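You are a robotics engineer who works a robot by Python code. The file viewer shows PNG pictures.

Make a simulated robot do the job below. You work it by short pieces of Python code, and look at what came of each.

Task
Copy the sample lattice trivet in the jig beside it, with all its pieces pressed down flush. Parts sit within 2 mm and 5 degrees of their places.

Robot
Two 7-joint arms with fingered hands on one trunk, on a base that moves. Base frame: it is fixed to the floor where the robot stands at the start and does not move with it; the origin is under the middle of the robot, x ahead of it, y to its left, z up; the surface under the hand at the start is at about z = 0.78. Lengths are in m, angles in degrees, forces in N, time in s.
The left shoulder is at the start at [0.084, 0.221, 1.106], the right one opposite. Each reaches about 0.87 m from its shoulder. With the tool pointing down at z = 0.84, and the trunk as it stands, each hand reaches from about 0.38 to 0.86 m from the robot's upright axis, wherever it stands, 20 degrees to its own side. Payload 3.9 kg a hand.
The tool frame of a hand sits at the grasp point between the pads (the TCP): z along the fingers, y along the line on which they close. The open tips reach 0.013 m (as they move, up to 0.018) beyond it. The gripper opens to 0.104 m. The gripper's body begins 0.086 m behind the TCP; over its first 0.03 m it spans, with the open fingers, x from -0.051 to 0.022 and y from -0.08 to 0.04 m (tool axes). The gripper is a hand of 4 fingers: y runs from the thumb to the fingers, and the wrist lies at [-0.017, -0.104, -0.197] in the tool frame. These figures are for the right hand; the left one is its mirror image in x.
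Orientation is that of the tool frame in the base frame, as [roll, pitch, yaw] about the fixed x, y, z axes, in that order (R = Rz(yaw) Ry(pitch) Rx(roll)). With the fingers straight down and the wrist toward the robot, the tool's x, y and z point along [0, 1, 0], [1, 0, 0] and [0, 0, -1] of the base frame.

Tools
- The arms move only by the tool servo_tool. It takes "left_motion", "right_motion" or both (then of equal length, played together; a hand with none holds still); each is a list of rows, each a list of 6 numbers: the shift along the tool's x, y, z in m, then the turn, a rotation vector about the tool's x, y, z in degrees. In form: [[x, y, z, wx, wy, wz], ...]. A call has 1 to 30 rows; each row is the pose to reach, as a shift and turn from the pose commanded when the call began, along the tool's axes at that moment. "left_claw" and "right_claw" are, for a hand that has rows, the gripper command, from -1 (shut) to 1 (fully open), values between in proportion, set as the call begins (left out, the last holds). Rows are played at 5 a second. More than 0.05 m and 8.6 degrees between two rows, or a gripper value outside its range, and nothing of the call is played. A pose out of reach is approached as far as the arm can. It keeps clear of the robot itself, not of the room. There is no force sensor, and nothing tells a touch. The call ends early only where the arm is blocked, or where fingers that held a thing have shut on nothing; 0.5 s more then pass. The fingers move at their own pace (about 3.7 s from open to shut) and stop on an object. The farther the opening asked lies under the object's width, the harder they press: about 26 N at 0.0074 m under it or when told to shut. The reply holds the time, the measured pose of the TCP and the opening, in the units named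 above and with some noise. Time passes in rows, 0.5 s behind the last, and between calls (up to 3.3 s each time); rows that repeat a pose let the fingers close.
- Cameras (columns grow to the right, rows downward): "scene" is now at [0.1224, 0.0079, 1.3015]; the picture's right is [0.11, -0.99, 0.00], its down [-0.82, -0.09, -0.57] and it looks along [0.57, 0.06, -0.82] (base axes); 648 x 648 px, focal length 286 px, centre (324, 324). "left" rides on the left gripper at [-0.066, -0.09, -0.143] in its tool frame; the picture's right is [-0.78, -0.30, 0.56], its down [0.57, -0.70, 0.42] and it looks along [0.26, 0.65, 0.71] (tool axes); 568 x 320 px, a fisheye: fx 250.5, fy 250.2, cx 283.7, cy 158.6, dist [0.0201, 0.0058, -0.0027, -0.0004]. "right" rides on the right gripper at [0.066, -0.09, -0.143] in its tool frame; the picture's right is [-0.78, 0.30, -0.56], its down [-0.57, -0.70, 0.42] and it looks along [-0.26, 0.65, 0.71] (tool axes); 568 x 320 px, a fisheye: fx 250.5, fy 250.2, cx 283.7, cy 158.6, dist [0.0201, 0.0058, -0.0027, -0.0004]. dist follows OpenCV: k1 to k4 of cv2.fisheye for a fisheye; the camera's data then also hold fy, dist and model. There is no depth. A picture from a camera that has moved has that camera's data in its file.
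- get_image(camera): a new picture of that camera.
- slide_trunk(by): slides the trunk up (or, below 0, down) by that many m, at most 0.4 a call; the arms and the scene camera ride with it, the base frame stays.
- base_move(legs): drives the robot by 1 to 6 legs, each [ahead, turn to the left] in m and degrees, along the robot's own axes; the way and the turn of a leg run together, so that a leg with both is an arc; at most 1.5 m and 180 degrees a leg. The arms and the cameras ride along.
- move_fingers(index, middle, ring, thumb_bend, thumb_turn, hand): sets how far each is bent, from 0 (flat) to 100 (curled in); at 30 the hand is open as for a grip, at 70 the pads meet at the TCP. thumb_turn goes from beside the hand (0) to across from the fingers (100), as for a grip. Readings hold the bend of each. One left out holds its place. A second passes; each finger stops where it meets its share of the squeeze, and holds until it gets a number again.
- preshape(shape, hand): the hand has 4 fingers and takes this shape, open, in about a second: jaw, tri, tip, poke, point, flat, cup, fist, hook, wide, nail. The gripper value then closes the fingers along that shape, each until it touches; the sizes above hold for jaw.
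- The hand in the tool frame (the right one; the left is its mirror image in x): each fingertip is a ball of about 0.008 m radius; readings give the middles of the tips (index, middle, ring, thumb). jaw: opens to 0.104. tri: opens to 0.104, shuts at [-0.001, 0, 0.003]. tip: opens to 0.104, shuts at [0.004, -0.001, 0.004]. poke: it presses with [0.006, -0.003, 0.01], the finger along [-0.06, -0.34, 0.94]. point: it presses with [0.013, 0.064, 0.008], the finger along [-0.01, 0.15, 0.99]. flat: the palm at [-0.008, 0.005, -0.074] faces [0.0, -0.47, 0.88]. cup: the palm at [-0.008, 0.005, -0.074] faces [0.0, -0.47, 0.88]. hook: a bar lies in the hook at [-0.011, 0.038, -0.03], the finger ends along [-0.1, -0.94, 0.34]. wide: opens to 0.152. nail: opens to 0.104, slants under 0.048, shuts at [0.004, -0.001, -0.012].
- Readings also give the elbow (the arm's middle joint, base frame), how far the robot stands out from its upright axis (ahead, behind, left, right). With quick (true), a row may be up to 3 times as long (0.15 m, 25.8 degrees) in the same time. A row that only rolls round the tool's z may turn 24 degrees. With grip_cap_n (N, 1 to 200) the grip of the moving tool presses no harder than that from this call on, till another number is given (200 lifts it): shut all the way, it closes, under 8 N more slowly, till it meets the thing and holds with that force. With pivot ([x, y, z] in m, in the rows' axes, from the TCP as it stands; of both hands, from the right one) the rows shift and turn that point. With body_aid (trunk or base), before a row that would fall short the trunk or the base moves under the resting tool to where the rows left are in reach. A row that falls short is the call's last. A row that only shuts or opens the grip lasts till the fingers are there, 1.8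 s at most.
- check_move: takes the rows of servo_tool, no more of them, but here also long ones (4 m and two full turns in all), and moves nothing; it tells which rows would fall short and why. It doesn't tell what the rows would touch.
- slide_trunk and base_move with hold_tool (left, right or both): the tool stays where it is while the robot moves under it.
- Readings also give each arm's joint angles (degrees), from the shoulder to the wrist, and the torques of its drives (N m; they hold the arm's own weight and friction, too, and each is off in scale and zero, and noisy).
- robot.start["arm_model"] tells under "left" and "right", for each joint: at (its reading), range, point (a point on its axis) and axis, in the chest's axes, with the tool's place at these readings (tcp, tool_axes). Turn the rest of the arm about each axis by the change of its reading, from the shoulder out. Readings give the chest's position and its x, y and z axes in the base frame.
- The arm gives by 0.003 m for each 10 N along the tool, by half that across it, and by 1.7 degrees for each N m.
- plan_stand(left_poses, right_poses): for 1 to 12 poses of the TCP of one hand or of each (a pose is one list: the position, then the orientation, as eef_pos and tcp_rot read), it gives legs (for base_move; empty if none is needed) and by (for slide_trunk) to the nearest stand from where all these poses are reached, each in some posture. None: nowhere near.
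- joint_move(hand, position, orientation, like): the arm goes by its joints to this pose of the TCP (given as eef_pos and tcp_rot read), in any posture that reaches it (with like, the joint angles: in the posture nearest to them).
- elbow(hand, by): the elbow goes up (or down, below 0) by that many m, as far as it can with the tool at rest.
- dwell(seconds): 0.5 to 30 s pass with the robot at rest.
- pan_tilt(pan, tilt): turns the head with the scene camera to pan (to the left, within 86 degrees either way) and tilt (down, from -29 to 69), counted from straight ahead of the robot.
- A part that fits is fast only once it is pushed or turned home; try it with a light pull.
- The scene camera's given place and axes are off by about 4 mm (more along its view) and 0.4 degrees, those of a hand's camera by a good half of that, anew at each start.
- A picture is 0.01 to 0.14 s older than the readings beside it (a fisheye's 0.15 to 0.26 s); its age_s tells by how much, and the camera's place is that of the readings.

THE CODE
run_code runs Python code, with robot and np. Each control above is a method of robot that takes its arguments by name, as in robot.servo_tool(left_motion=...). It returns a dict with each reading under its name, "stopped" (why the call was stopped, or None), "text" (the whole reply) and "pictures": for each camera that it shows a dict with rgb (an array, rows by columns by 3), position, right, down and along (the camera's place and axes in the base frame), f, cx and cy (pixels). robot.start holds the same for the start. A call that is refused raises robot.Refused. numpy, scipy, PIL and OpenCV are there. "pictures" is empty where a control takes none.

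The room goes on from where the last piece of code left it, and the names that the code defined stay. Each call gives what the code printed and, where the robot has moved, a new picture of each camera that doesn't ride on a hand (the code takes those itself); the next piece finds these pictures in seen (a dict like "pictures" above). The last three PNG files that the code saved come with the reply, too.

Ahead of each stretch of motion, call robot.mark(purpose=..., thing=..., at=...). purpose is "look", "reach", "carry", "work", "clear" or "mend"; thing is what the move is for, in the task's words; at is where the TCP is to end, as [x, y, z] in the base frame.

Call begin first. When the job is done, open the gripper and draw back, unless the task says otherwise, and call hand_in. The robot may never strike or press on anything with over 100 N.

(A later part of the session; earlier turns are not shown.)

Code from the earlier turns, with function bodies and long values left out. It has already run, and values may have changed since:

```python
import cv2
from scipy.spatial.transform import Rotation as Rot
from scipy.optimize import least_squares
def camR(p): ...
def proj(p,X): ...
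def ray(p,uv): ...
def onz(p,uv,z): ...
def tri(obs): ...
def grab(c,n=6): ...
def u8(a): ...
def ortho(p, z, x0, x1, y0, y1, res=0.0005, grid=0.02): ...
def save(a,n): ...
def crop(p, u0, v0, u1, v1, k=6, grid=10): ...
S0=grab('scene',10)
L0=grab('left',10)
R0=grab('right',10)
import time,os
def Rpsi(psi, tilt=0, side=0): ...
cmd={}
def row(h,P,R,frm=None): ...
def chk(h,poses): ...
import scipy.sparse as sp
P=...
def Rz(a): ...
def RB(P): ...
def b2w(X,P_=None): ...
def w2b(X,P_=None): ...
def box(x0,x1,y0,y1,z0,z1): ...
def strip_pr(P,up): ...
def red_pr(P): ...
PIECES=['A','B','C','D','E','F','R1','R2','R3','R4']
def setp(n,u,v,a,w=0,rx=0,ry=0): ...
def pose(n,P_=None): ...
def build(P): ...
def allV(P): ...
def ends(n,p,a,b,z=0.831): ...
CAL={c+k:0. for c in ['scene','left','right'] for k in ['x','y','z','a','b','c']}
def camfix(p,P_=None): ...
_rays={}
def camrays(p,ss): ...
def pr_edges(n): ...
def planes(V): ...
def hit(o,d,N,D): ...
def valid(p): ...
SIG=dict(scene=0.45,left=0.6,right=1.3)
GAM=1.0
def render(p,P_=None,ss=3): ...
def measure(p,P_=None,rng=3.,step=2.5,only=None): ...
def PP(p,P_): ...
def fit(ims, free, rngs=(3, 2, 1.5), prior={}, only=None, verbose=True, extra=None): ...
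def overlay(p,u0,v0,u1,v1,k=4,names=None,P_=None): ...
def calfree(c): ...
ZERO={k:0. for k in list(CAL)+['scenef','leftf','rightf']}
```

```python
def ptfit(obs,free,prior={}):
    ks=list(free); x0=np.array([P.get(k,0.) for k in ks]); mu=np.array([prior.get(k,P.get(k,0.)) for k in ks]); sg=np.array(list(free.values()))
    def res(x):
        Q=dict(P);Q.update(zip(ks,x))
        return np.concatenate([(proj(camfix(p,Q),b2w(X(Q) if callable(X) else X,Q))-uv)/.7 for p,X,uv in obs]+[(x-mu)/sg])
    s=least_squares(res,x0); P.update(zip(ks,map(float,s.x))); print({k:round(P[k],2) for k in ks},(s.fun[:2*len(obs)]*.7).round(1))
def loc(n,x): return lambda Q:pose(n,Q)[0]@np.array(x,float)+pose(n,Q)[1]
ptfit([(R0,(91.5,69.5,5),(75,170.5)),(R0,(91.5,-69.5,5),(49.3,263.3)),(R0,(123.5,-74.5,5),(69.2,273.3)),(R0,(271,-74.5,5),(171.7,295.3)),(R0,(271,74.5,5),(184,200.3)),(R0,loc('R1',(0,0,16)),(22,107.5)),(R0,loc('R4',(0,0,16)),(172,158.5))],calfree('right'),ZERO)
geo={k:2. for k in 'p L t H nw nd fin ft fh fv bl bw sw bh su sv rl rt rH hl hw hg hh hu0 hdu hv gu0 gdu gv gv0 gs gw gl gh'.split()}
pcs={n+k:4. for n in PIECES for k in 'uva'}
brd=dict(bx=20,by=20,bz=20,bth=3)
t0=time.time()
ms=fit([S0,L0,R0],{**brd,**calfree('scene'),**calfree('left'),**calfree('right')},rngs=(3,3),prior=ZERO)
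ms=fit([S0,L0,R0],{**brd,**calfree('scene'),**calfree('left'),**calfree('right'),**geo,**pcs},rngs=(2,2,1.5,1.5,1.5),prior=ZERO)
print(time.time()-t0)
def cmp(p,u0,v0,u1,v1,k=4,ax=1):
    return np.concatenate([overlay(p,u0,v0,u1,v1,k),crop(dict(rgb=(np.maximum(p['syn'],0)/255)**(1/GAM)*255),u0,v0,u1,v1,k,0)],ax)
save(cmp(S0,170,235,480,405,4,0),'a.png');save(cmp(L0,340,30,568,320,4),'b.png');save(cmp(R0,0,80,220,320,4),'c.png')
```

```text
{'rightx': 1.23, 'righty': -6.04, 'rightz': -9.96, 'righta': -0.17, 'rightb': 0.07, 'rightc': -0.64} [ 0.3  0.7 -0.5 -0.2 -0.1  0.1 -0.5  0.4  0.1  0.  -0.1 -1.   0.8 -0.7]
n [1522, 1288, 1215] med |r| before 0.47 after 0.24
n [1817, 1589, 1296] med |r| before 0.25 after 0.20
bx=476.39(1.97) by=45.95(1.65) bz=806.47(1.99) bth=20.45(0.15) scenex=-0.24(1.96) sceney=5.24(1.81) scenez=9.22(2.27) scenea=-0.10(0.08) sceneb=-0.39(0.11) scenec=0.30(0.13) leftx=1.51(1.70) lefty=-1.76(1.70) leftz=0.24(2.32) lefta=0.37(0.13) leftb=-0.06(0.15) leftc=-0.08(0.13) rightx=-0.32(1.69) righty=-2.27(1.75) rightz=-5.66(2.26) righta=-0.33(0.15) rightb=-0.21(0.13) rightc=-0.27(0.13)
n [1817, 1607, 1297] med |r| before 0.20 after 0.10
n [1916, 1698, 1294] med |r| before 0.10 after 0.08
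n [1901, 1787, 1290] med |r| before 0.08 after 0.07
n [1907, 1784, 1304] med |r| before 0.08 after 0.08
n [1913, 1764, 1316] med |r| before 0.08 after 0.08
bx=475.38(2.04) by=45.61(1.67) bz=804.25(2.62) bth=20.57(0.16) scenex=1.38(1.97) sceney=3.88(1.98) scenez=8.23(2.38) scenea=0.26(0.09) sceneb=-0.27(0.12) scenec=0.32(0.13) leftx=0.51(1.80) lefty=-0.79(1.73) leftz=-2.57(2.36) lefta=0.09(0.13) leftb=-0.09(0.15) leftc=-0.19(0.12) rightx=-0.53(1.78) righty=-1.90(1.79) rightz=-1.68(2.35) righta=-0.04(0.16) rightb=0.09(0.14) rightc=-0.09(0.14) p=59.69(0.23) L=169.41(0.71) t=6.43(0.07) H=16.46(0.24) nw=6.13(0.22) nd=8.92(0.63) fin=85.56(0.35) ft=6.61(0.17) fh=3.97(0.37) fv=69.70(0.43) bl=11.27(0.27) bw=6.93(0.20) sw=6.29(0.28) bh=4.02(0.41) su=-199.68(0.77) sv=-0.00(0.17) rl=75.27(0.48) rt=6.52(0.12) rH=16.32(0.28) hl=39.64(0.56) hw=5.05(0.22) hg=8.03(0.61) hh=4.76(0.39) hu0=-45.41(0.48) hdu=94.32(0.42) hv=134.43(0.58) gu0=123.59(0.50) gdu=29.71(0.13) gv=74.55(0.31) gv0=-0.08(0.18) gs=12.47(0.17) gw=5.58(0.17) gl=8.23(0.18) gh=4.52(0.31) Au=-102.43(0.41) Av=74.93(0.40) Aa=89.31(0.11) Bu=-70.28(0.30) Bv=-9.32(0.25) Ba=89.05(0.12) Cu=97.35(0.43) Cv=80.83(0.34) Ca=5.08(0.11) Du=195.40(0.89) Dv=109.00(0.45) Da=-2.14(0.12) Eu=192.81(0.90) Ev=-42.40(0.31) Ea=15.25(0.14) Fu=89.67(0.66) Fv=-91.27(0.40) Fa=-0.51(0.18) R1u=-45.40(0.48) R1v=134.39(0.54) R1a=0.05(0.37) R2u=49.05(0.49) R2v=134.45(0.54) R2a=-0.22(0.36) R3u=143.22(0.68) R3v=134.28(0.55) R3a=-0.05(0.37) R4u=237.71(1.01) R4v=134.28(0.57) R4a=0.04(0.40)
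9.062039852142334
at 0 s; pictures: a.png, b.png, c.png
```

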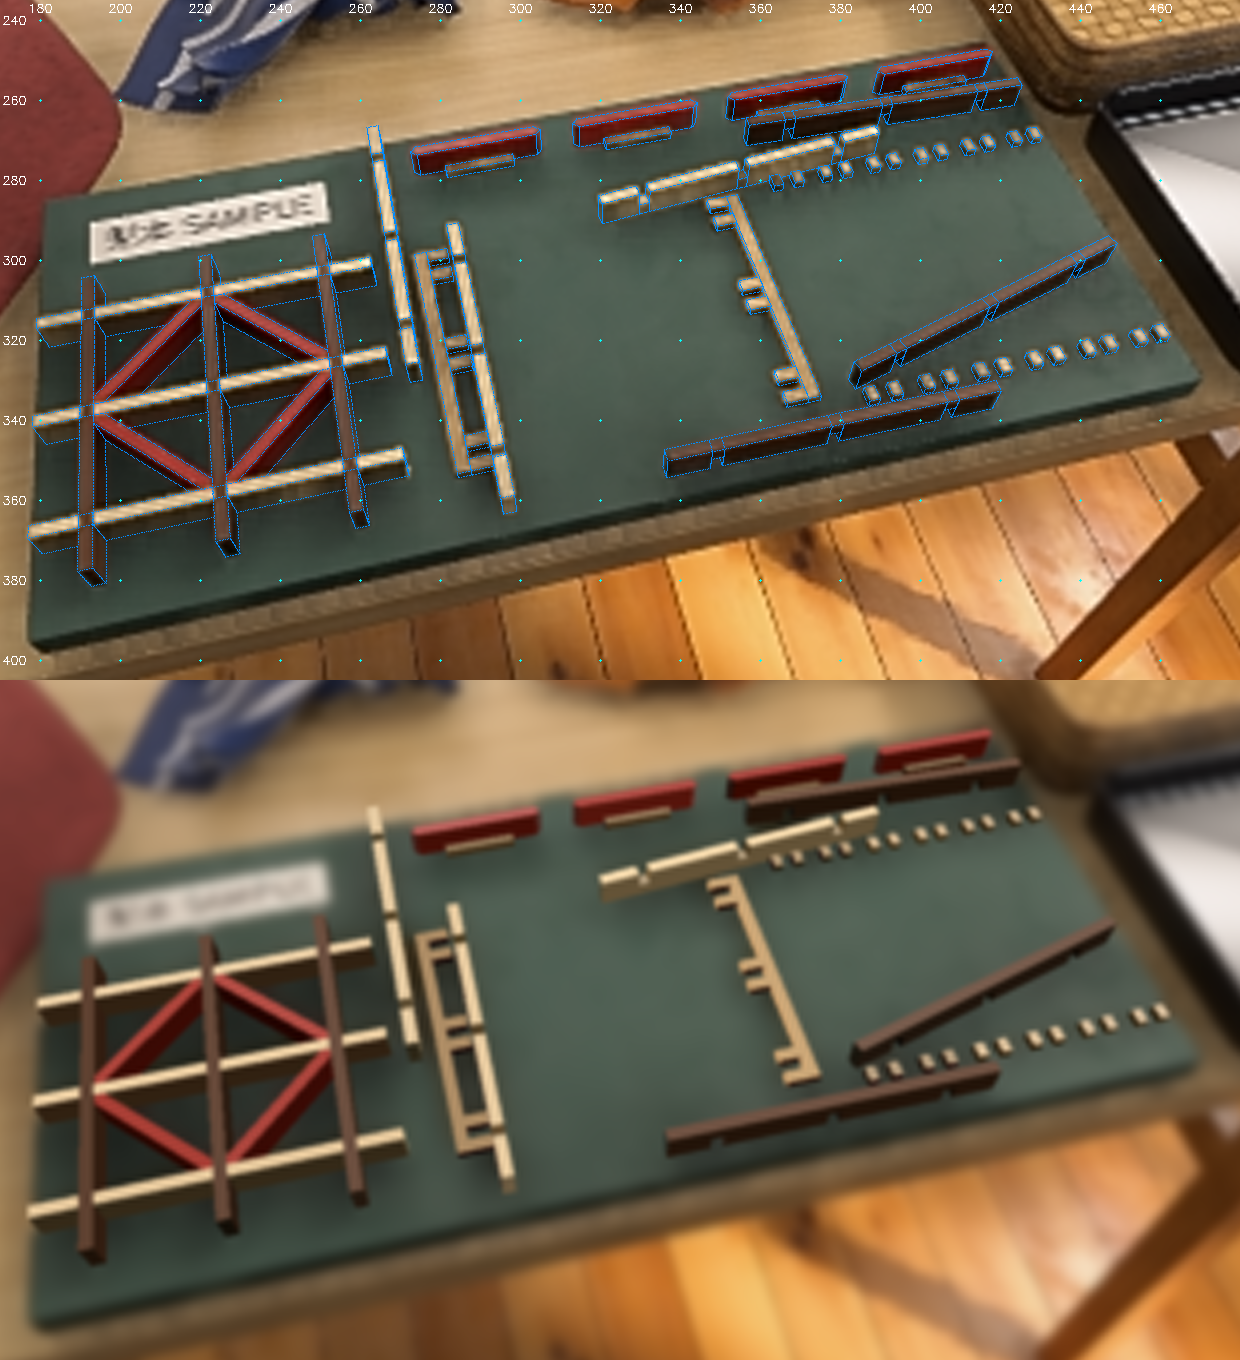

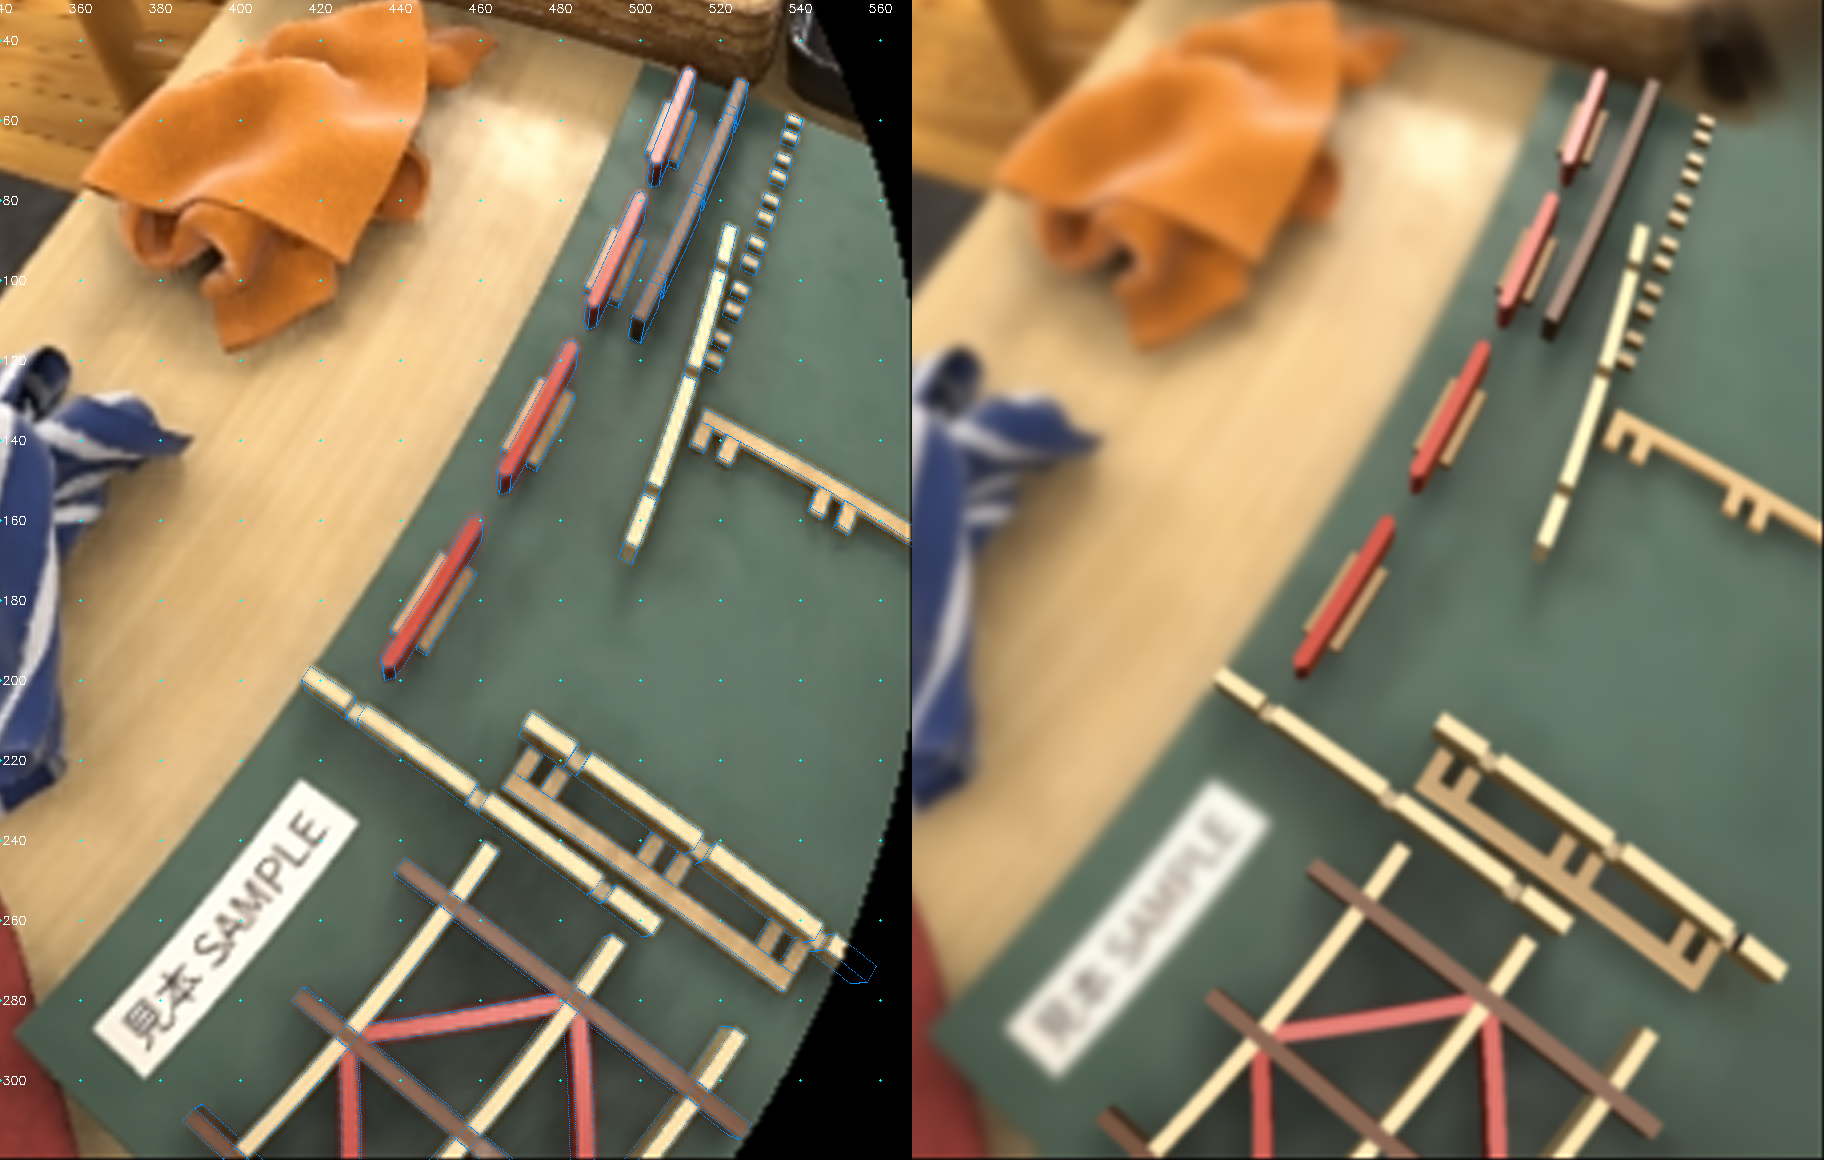

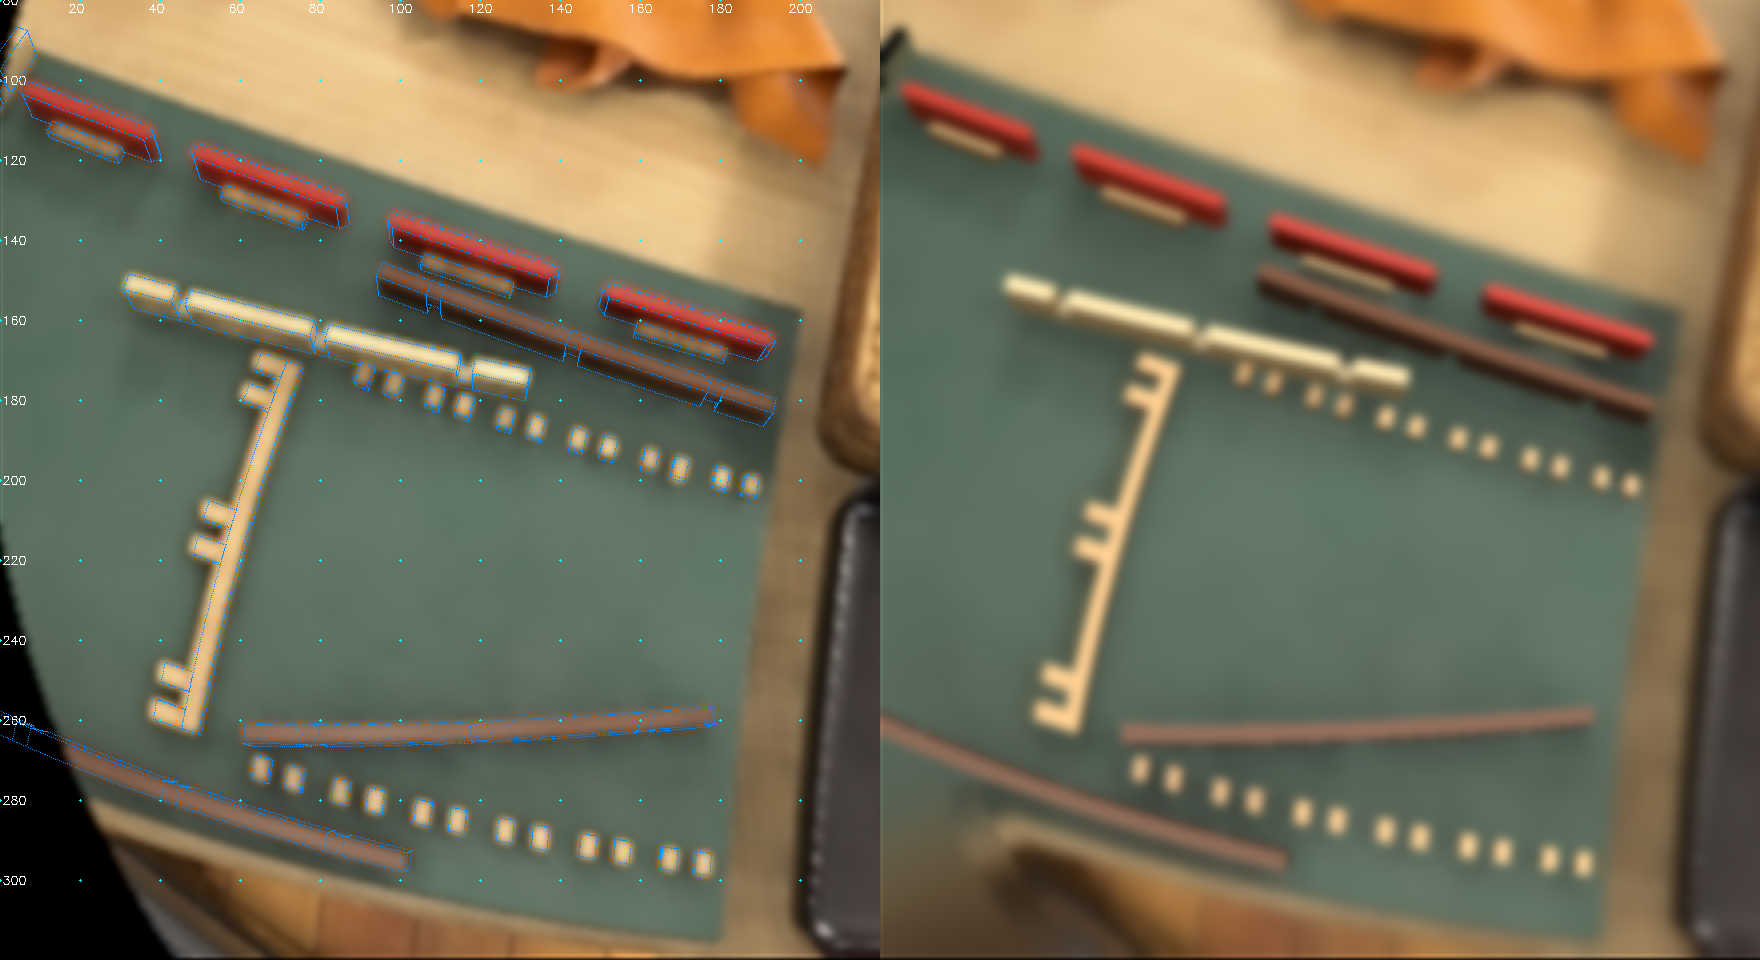

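```python
print(np.array([robot.get_image(camera='left')['pictures']['left']['position'] for _ in range(4)]))
P0=dict(P)
for g in (1.5,2.2):
    GAM=g
    ms=fit([S0,L0,R0],{**brd,**calfree('scene'),**calfree('left'),**calfree('right'),**geo,**pcs,'p':0.02},rngs=(1.5,1.5,1.5,1.5),prior={**ZERO,'p':60})
    for p in (S0,L0,R0):
        o=[]
        s0=SIG[p['name']]
        for s in (.7,1,1.3):
            SIG[p['name']]=s0*s; q,prs,pl,I,S,val,cov=render(p); m=val&(cov>.03)
            o.append(np.abs((np.maximum(S,0)/255)**(1/GAM)*255-p['rgb'])[m].mean().round(2))
        SIG[p['name']]=s0; print(g,p['name'],o)
```

```text
[[0.4668 0.2301 1.2139]
 [0.4668 0.2301 1.2139]
 [0.4668 0.2301 1.2139]
 [0.4668 0.2301 1.2139]]
n [1818, 1731, 1313] med |r| before 0.08 after 0.07
n [1824, 1738, 1307] med |r| before 0.07 after 0.07
n [1817, 1745, 1287] med |r| before 0.07 after 0.07
n [1814, 1741, 1293] med |r| before 0.07 after 0.07
bx=475.93(2.02) by=46.51(1.67) bz=801.70(2.05) bth=20.58(0.16) scenex=1.14(1.97) sceney=4.32(1.84) scenez=7.50(2.29) scenea=0.29(0.09) sceneb=-0.25(0.12) scenec=0.34(0.13) leftx=-0.34(1.71) lefty=-0.53(1.72) leftz=-2.11(2.32) lefta=0.09(0.13) leftb=-0.03(0.15) leftc=-0.22(0.12) rightx=0.08(1.72) righty=-1.25(1.77) rightz=-0.79(2.29) righta=-0.12(0.16) rightb=0.09(0.14) rightc=-0.14(0.13) p=60.00(0.02) L=170.09(0.38) t=6.20(0.07) H=16.94(0.26) nw=6.24(0.21) nd=9.41(0.66) fin=85.55(0.16) ft=7.28(0.15) fh=4.34(0.36) fv=69.84(0.35) bl=11.60(0.25) bw=6.60(0.19) sw=6.64(0.26) bh=4.59(0.39) su=-200.18(0.23) sv=-0.02(0.17) rl=75.61(0.41) rt=6.27(0.12) rH=16.81(0.30) hl=39.37(0.57) hw=5.15(0.22) hg=8.01(0.45) hh=4.97(0.42) hu0=-45.26(0.45) hdu=94.90(0.27) hv=135.16(0.28) gu0=124.69(0.23) gdu=29.88(0.07) gv=74.91(0.14) gv0=-0.07(0.17) gs=12.54(0.15) gw=5.13(0.16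) gl=7.89(0.20) gh=4.84(0.33) Au=-102.38(0.19) Av=75.29(0.28) Aa=89.29(0.11) Bu=-70.12(0.18) Bv=-9.44(0.24) Ba=89.07(0.13) Cu=98.37(0.25) Cv=81.15(0.17) Ca=5.04(0.11) Du=197.04(0.67) Dv=109.52(0.22) Da=-2.16(0.13) Eu=194.61(0.63) Ev=-42.46(0.27) Ea=15.21(0.15) Fu=90.63(0.75) Fv=-91.73(0.22) Fa=-0.49(0.19) R1u=-45.15(0.46) R1v=134.97(0.23) R1a=0.07(0.36) R2u=49.88(0.46) R2v=134.96(0.24) R2a=-0.17(0.35) R3u=144.53(0.48) R3v=134.87(0.26) R3a=0.00(0.38) R4u=239.43(0.58) R4v=134.83(0.30) R4a=0.04(0.40)
1.5 scene [np.float32(7.47), np.float32(8.2), np.float32(9.61)]
1.5 left [np.float32(7.54), np.float32(8.46), np.float32(10.62)]
1.5 right [np.float32(4.55), np.float32(5.97), np.float32(9.73)]
n [1601, 1633, 1216] med |r| before 0.10 after 0.07
n [1605, 1667, 1226] med |r| before 0.07 after 0.07
n [1606, 1675, 1224] med |r| before 0.07 after 0.07
n [1612, 1696, 1226] med |r| before 0.07 after 0.07
bx=476.21(2.02) by=46.80(1.67) bz=801.50(2.06) bth=20.57(0.16) scenex=0.89(2.00) sceney=4.15(1.88) scenez=7.58(2.29) scenea=0.28(0.10) sceneb=-0.27(0.12) scenec=0.34(0.13) leftx=-0.23(1.72) lefty=-0.41(1.73) leftz=-2.08(2.33) lefta=0.05(0.14) leftb=0.02(0.16) leftc=-0.21(0.13) rightx=0.19(1.72) righty=-1.28(1.78) rightz=-0.77(2.29) righta=-0.15(0.16) rightb=0.06(0.14) rightc=-0.15(0.14) p=60.00(0.02) L=169.89(0.44) t=5.85(0.07) H=16.99(0.33) nw=6.37(0.22) nd=9.52(0.68) fin=85.70(0.16) ft=7.10(0.14) fh=4.48(0.38) fv=69.62(0.34) bl=11.44(0.23) bw=6.10(0.19) sw=7.15(0.26) bh=4.73(0.44) su=-200.02(0.24) sv=-0.06(0.17) rl=75.11(0.45) rt=5.78(0.12) rH=16.84(0.36) hl=38.77(0.67) hw=4.73(0.27) hg=8.38(0.47) hh=4.87(0.50) hu0=-45.01(0.50) hdu=94.99(0.33) hv=135.33(0.28) gu0=124.96(0.24) gdu=29.93(0.07) gv=74.99(0.15) gv0=-0.04(0.17) gs=12.59(0.15) gw=4.39(0.16) gl=7.37(0.19) gh=4.85(0.38) Au=-102.20(0.19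) Av=75.27(0.29) Aa=89.28(0.11) Bu=-69.96(0.18) Bv=-9.43(0.25) Ba=89.04(0.13) Cu=98.61(0.28) Cv=81.14(0.17) Ca=5.03(0.10) Du=197.38(0.93) Dv=109.68(0.24) Da=-2.12(0.16) Eu=195.06(0.87) Ev=-42.34(0.32) Ea=15.24(0.18) Fu=91.41(1.18) Fv=-91.85(0.25) Fa=-0.52(0.25) R1u=-44.99(0.55) R1v=134.94(0.24) R1a=0.10(0.40) R2u=50.03(0.52) R2v=134.98(0.24) R2a=-0.10(0.37) R3u=144.81(0.55) R3v=135.02(0.27) R3a=0.00(0.40) R4u=239.71(0.63) R4v=135.00(0.31) R4a=-0.01(0.42)
2.2 scene [np.float32(8.14), np.float32(9.25), np.float32(11.1)]
2.2 left [np.float32(7.6), np.float32(9.18), np.float32(11.87)]
2.2 right [np.float32(4.49), np.float32(7.18), np.float32(11.58)]
at 0 s; pictures: none, as the robot has not moved
```

```python
GAM=1.6; SIG.update(scene=.25,left=.4,right=.85)
from scipy.ndimage import gaussian_filter1d
from scipy.spatial.transform import Slerp
H='left'; last=robot.start; LOG=[]
def claw(w): return float(np.clip(-1+2*w/104.,-1,1))
def T(u,v,w,phi,tilt=0,side=0): return b2w([u,v,w]),Rpsi(P['bth']+phi,tilt,side)
def meas(r=None):
    r=r or last; return np.array(r['left_eef_pos'],float),Rot.from_euler('xyz',r['left_tcp_rot'],degrees=True).as_matrix()
def desc(Tp):
    X,R=Tp; M=RB(P).T@R; phi=np.degrees(np.arctan2(-M[0,1],M[1,1])); e=Rot.from_matrix(Rpsi(P['bth']+phi).T@R).as_rotvec(degrees=True)
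    return np.r_[w2b(X),phi,e[:2]].round(2)
def show(r=None):
    r=r or last
    print('t',r['time_s'],'stopped',r['stopped'],'| cmd',desc(cmd[H]),'meas',desc(meas(r)),'grip',r['left_grip_width'])
    print('   tips',(np.array(r['left_fingertips'])*1000).round(1).tolist(),'bend',r['left_bend'],'q',r['left_joint angles'],'tq',r['left_joint torques'],'chest',r['chest position'])
def path(wps,v=0.035,wv=6.5,sm=1.2,frm=None):
    # wps: list of (pos,R[,speed]) ; constant-speed legs, corners and ends smoothed
    pts=[frm or cmd[H]]+[w[:2] for w in wps]; ts=[0]
    for a,b,w in zip(pts,pts[1:],wps):
        vv=w[2] if len(w)>2 else v
        ts.append(ts[-1]+max(np.linalg.norm(b[0]-a[0])/vv,np.degrees(Rot.from_matrix(a[1].T@b[1]).magnitude())/wv,0.3))
    n=int(np.ceil(ts[-1]+2*sm)); tt=np.linspace(-sm,ts[-1]+sm,n+1)[1:]
    rows=np.array([row(H,p_,R_,pts[0]) for p_,R_ in pts]); ks=np.linspace(-sm,sm,21); wk=np.hanning(23)[1:-1]; wk/=wk.sum()
    return [[float((np.interp(t+ks,ts,rows[:,i])*wk).sum()) for i in range(6)] for t in tt]
def play(rows,**kw):
    global last
    assert len(rows)<=30,len(rows)
    r=robot.servo_tool(left_motion=rows,**kw); X,R=cmd[H]; e=np.array(rows[-1])
    cmd[H]=(X+R@e[:3],R@Rot.from_rotvec(e[3:],degrees=True).as_matrix()); last=r; LOG.append((cmd[H],{k:v for k,v in r.items() if k!='pictures'})); show()
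    if r['stopped']: print(r['text']); raise RuntimeError('stopped')
    return r
def go(wps,v=0.035,wv=6.5,sm=1.2,check=True,**kw):
    rows=path(wps,v,wv,sm)
    if check:
        t=robot.check_move(left_motion=rows)['text']
        assert t.startswith('every row is in reach'),t
    return play(rows,**kw)
def mark(purpose,thing,Tp): robot.mark(purpose=purpose,thing=thing,at=[round(float(x),4) for x in Tp[0]])
IM={}
def snap(i,c='left',n=5):
    p=grab(c,n); p['id']=i; p['cmd']=cmd[H]; p['rd']={k:v for k,v in last.items() if k!='pictures'}; IM[i]=p; return p
np.set_printoptions(suppress=True,linewidth=200)
hov=T(-69.8,7,55,-90.9); mid=T(-85,20,140,-70)
mark('reach','light strip',hov)
last=robot.preshape(shape='tri',hand='left'); show()
r=go([mid],left_claw=claw(18)); print(r['text']); print(r['pictures'].keys())
L1=snap('L1')
go([hov],v=0.025); L2=snap('L2')
save(overlay(L1,100,0,568,320,3),'a.png');save(overlay(L2,100,0,568,320,3),'b.png')
```

```text
t 0.9 stopped None | cmd [-204.66  162.77  269.5   -20.57   -0.1    -0.  ] meas [-204.66  162.77  269.6   -20.57   -0.1    -0.  ] grip 0.1039
   tips [[-12.8, 59.5, 3.0], [11.2, 60.0, 5.0], [30.0, -7.1, -49.2], [-0.3, -60.4, 0.7]] bend [30.0, 30.0, 92.0, 30.0, 98.0] q [41.9, 80.7, -14.4, 121.3, 73.5, -87.6, 45.0] tq [12.13, 7.63, 7.72, -1.52, -0.87, 0.63, 0.18] chest [-0.0007, -0.0005, 1.1014]
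t 3.6 stopped None | cmd [-85.  20. 140. -70.  -0.  -0.] meas [-86.35  19.79 140.6  -69.87   0.    -0.1 ] grip 0.0183
   tips [[-8.1, 16.8, 3.8], [11.5, 16.7, 4.2], [30.5, -7.0, -54.8], [-1.1, -16.8, 2.7]] bend [63.0, 63.0, 95.0, 63.0, 100.0] q [29.0, 70.4, -20.4, 139.4, 76.1, -71.1, 16.0] tq [11.13, 4.16, 6.61, -0.12, -0.7, 0.79, 0.3] chest [-0.0009, -0.0004, 1.1014]
time_s: 3.6
left_eef_pos: [0.4644, 0.1346, 0.9421]
left_tcp_rot: [180.0, 0.1, 40.7]
left_grip_width: 0.0183
left_shape: tri
left_bend: [63.0, 63.0, 95.0, 63.0, 100.0]
left_fingertips: [[-0.0081, 0.0168, 0.0038], [0.0115, 0.0167, 0.0042], [0.0305, -0.007, -0.0548], [-0.0011, -0.0168, 0.0027]]
left_joint angles: [29.0, 70.4, -20.4, 139.4, 76.1, -71.1, 16.0]
left_joint torques: [11.13, 4.16, 6.61, -0.12, -0.7, 0.79, 0.3]
left_elbow: [0.1893, 0.4806, 1.032]
right_eef_pos: [0.5819, -0.2369, 1.0487]
right_tcp_rot: [-179.9, 0.0, 89.9]
right_grip_width: 0.1038
right_shape: jaw
right_bend: [30.0, 30.0, 30.0, 30.0, 98.0]
right_fingertips: [[0.0122, 0.059, 0.0036], [-0.0112, 0.0596, 0.0037], [-0.0347, 0.0582, -0.0006], [-0.0003, -0.0602, 0.0004]]
right_joint angles: [56.9, 74.5, -26.9, 100.0, -108.5, 85.6, -147.1]
right_joint torques: [14.43, 7.64, 9.84, 0.72, 0.41, -0.63, 0.11]
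right_elbow: [0.2433, -0.4655, 1.114]
left joints allow a turn about the tool's z of: [200.0, -130.0]
trunk travel left (down, up): [-0.554, 0.386]
robot x, y, heading: [0.0012, -0.0011, 0.0]
stands out: [0.658, 0.235, 0.554, 0.541]
chest position: [-0.0009, -0.0004, 1.1014]
chest axes: [[1.0, 0.0, 0.0001], [0.0, 1.0, -0.0002], [-0.0001, 0.0002, 1.0]]
head pan, tilt: [6.3, 55.2]
dict_keys([])
t 5.3 stopped None | cmd [-69.8   7.   55.  -90.9  -0.    0. ] meas [-68.43   7.2   58.5  -90.87  -0.2   -0.2 ] grip 0.0183
   tips [[-8.1, 16.8, 3.8], [11.5, 16.7, 4.2], [30.5, -7.0, -54.8], [-1.1, -16.8, 2.7]] bend [63.0, 63.0, 95.0, 63.0, 100.0] q [26.8, 64.3, -29.9, 132.6, 79.3, -66.0, -10.6] tq [10.4, 4.66, 7.16, 1.3, -0.55, 0.86, 0.27] chest [-0.0008, -0.0005, 1.1014]
at 5 s; pictures: scene, a.png, b.png
```

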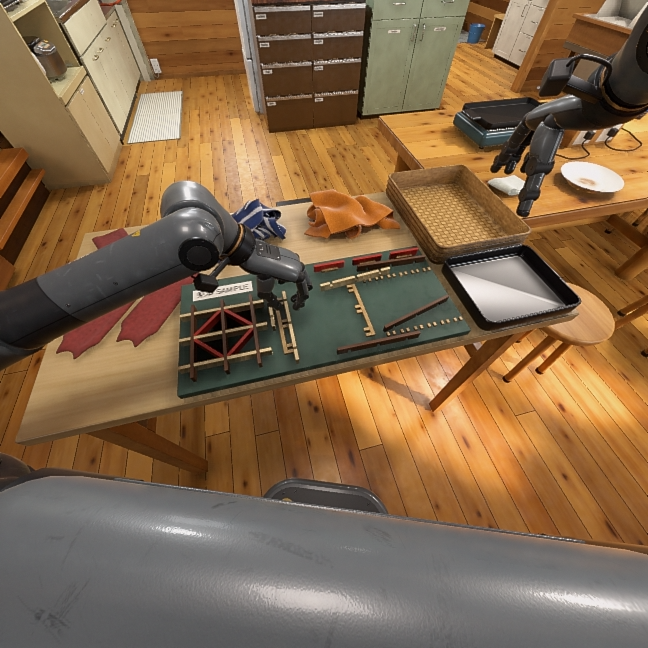

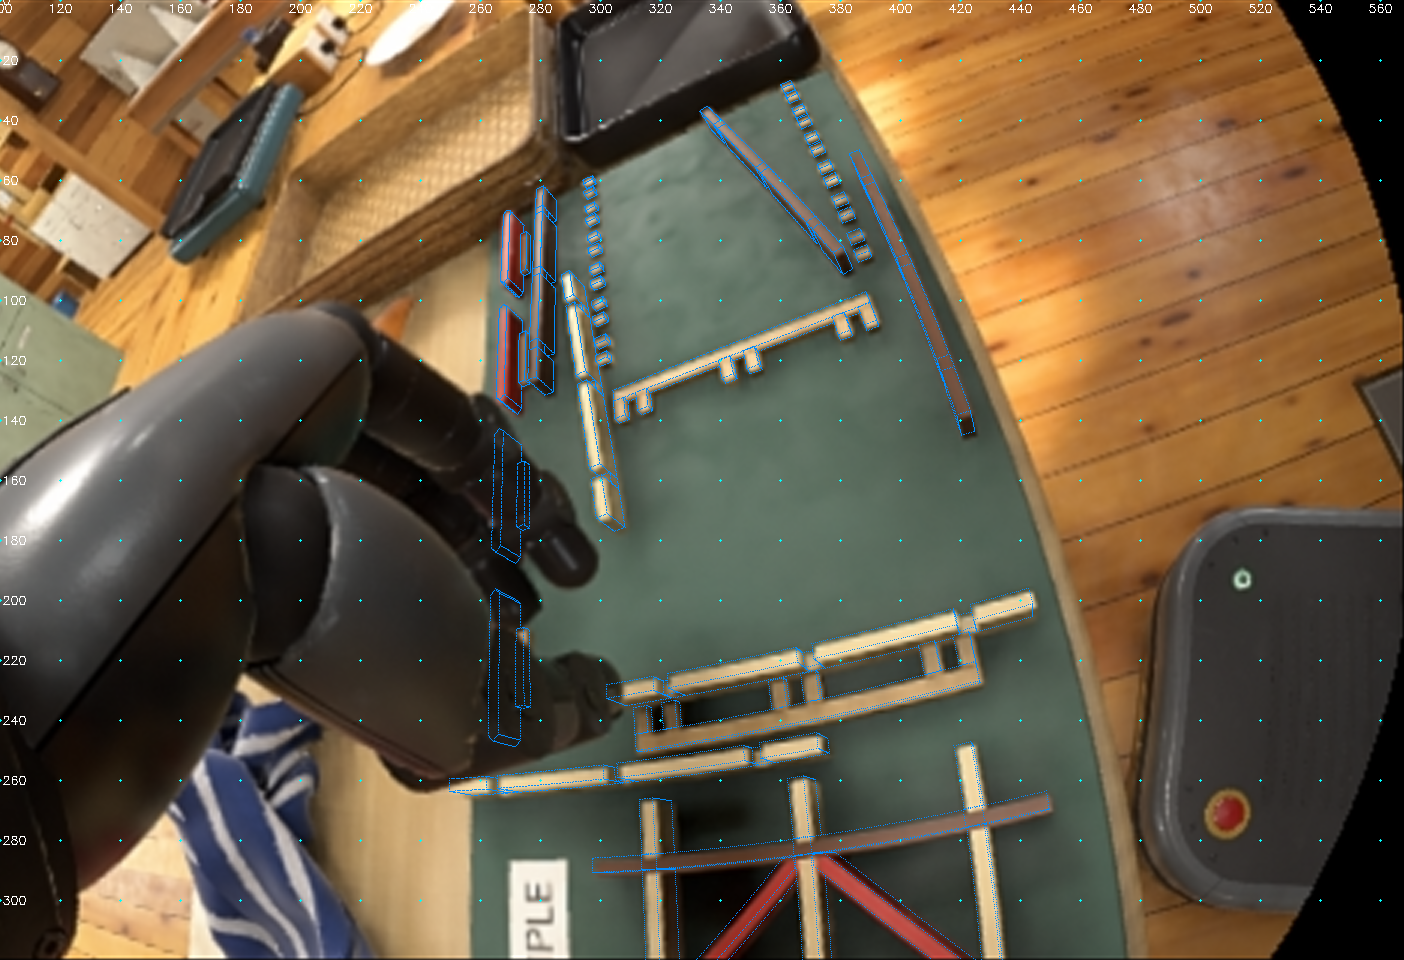

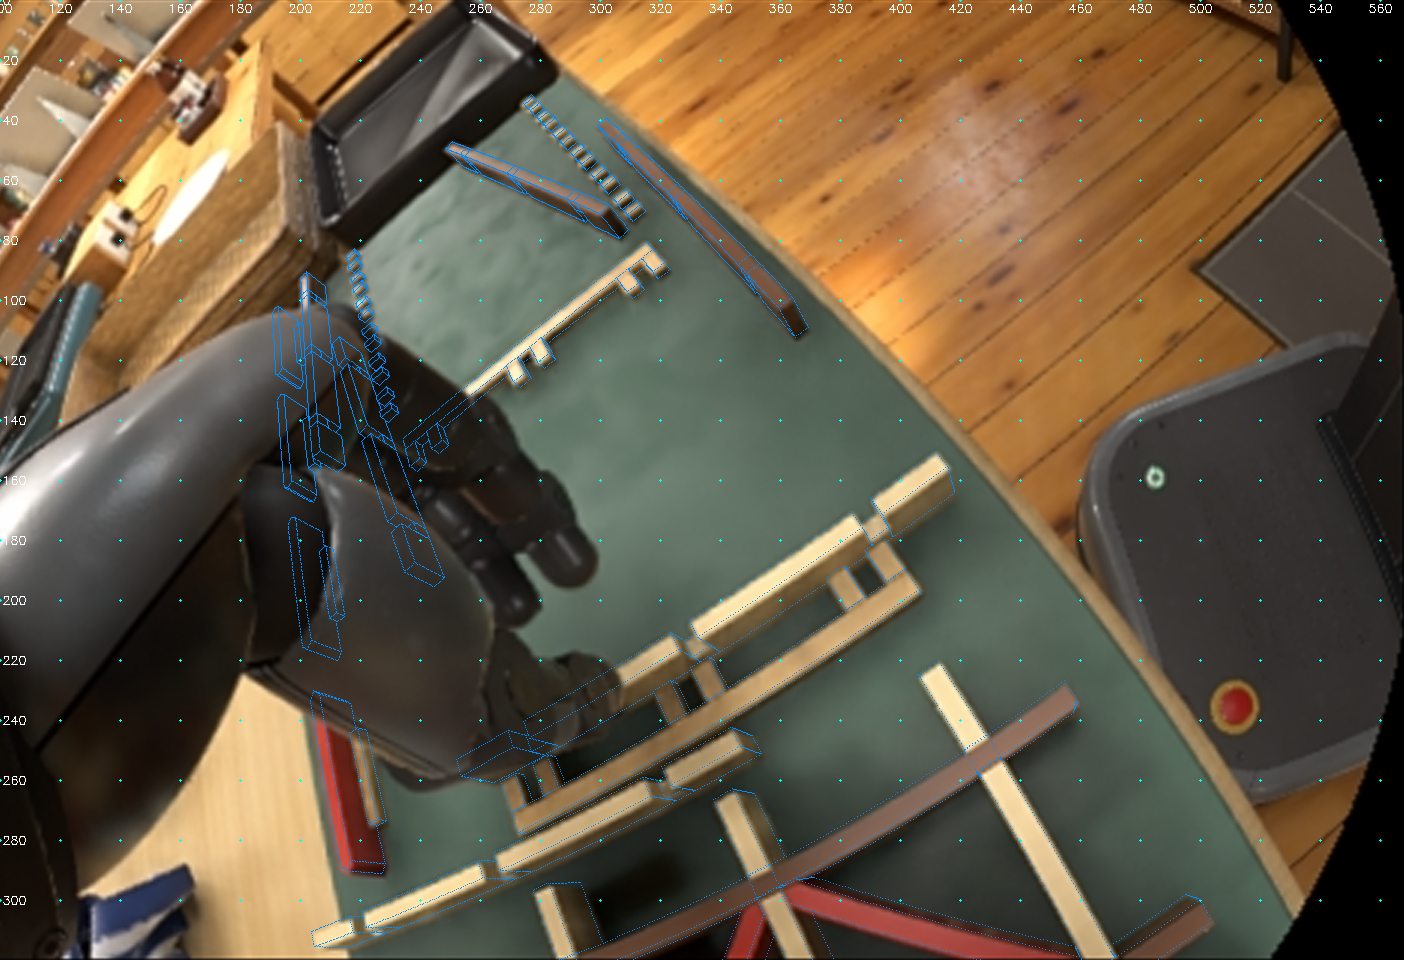

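```python
L3=snap('L3')
print(L2['position'],L3['position'],L2['along'],L3['along'],L2['right'],L3['right'])
HAND18=[(0,140),(100,138),(150,118),(200,99),(222,102),(227,112),(250,127),(268,134),(281,155),(292,162),(302,185),(299,196),(286,200),(281,209),(280,216),(298,215),(310,227),(310,241),(298,251),(265,260),(240,267),(226,262),(183,230),(160,265),(127,295),(127,320),(0,320)]
for p in (L1,L2,L3): p['mask']=[HAND18]
L0['rd']=robot.start
for p in (L0,L1,L2,L3):
    X,R=meas(p['rd']); print((R.T@(p['position']-X)*1000).round(2),(camR(p)@R).round(4).ravel())
allfree={**brd,**calfree('scene'),**calfree('left'),**calfree('right'),**geo,**pcs,'p':0.02}
def imfree(i,s=.3,a=.05): return {i+'_'+k:(s if k in 'xyz' else a) for k in 'xyzabc'}
class Z0(dict):
    def get(s,k,d=None): return 0. if (k in ZERO or '_' in k) else dict.get(s,k,d)
PRI=Z0(p=60.)
ms=fit([S0,L0,R0,L1,L3],{**allfree,**imfree('L0'),**imfree('L1',.7,.1),**imfree('L3'),'leftf':.5},rngs=(2,1.5,1.5,1.5),prior=PRI)
save(cmp(L3,200,130,440,320,4),'a.png')
save(crop(L3,240,140,430,290,8),'b.png')
```

```text
[0.3662 0.1766 1.0009] [0.3662 0.1766 1.0009] [ 0.4648 -0.5241 -0.7136] [ 0.4648 -0.5241 -0.7136] [-0.8327  0.0152 -0.5535] [-0.8327  0.0152 -0.5535]
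[ -65.5   -89.65 -143.06] [-0.7759 -0.2977  0.5562  0.5731 -0.7011  0.4243  0.2637  0.6479  0.7146]
[ -67.3   -90.12 -141.28] [-0.7752 -0.2971  0.5576  0.5736 -0.7007  0.4242  0.2647  0.6487  0.7136]
[ -66.46  -90.26 -140.98] [-0.7769 -0.2969  0.5552  0.5719 -0.7017  0.4249  0.2634  0.6476  0.715 ]
[ -66.46  -90.26 -140.98] [-0.7769 -0.2969  0.5552  0.5719 -0.7017  0.4249  0.2634  0.6476  0.715 ]
n [1845, 1837, 1350, 1620, 1432] med |r| before 0.16 after 0.10
n [1847, 1784, 1359, 2035, 1670] med |r| before 0.09 after 0.08
n [1856, 1753, 1357, 2042, 1682] med |r| before 0.09 after 0.08
n [1857, 1755, 1350, 2039, 1679] med |r| before 0.08 after 0.08
bx=476.16(0.72) by=47.26(0.59) bz=800.82(1.92) bth=20.55(0.14) scenex=0.08(1.16) sceney=3.55(1.38) scenez=7.89(1.66) scenea=0.34(0.08) sceneb=-0.30(0.11) scenec=0.34(0.12) leftx=-0.77(1.10) lefty=-0.71(0.96) leftz=-1.68(1.46) lefta=0.02(0.09) leftb=-0.02(0.08) leftc=-0.28(0.11) rightx=-0.33(1.25) righty=-1.67(1.41) rightz=0.09(1.71) righta=-0.09(0.15) rightb=0.14(0.12) rightc=-0.15(0.12) p=60.00(0.02) L=170.09(0.21) t=6.01(0.03) H=17.49(0.15) nw=6.34(0.11) nd=9.02(0.30) fin=85.60(0.10) ft=7.16(0.08) fh=5.40(0.17) fv=69.77(0.18) bl=11.41(0.14) bw=6.43(0.10) sw=6.85(0.14) bh=5.33(0.22) su=-200.03(0.15) sv=-0.08(0.08) rl=75.61(0.32) rt=5.97(0.08) rH=17.43(0.21) hl=39.28(0.49) hw=5.25(0.19) hg=8.69(0.38) hh=5.39(0.32) hu0=-44.91(0.39) hdu=94.85(0.23) hv=135.56(0.22) gu0=124.88(0.17) gdu=29.92(0.05) gv=74.85(0.10) gv0=0.04(0.12) gs=12.59(0.13) gw=5.30(0.13) gl=7.84(0.14) gh=5.47(0.17) Au=-102.14(0.13) Av=75.17(0.14) Aa=89.28(0.06) Bu=-69.86(0.11) Bv=-9.45(0.10) Ba=89.04(0.06) Cu=98.68(0.20) Cv=81.18(0.12) Ca=5.06(0.09) Du=197.55(0.44) Dv=109.54(0.16) Da=-2.14(0.10) Eu=195.12(0.35) Ev=-42.16(0.14) Ea=15.22(0.08) Fu=91.35(0.31) Fv=-91.51(0.11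) Fa=-0.50(0.08) R1u=-44.93(0.31) R1v=134.92(0.19) R1a=0.08(0.34) R2u=50.16(0.44) R2v=134.92(0.21) R2a=-0.20(0.37) R3u=144.84(0.42) R3v=134.88(0.21) R3a=-0.03(0.36) R4u=239.81(0.47) R4v=134.85(0.24) R4a=0.02(0.36) L0_x=0.15(0.28) L0_y=0.12(0.29) L0_z=0.10(0.28) L0_a=0.05(0.04) L0_b=0.02(0.05) L0_c=0.02(0.04) L1_x=-1.16(0.35) L1_y=-0.44(0.34) L1_z=0.01(0.28) L1_a=-0.05(0.05) L1_b=-0.04(0.06) L1_c=0.01(0.05) L3_x=0.06(0.28) L3_y=-0.05(0.28) L3_z=-0.11(0.27) L3_a=-0.04(0.04) L3_b=-0.01(0.04) L3_c=-0.03(0.04) leftf=-0.11(0.26)
at 5 s; pictures: a.png, b.png
```

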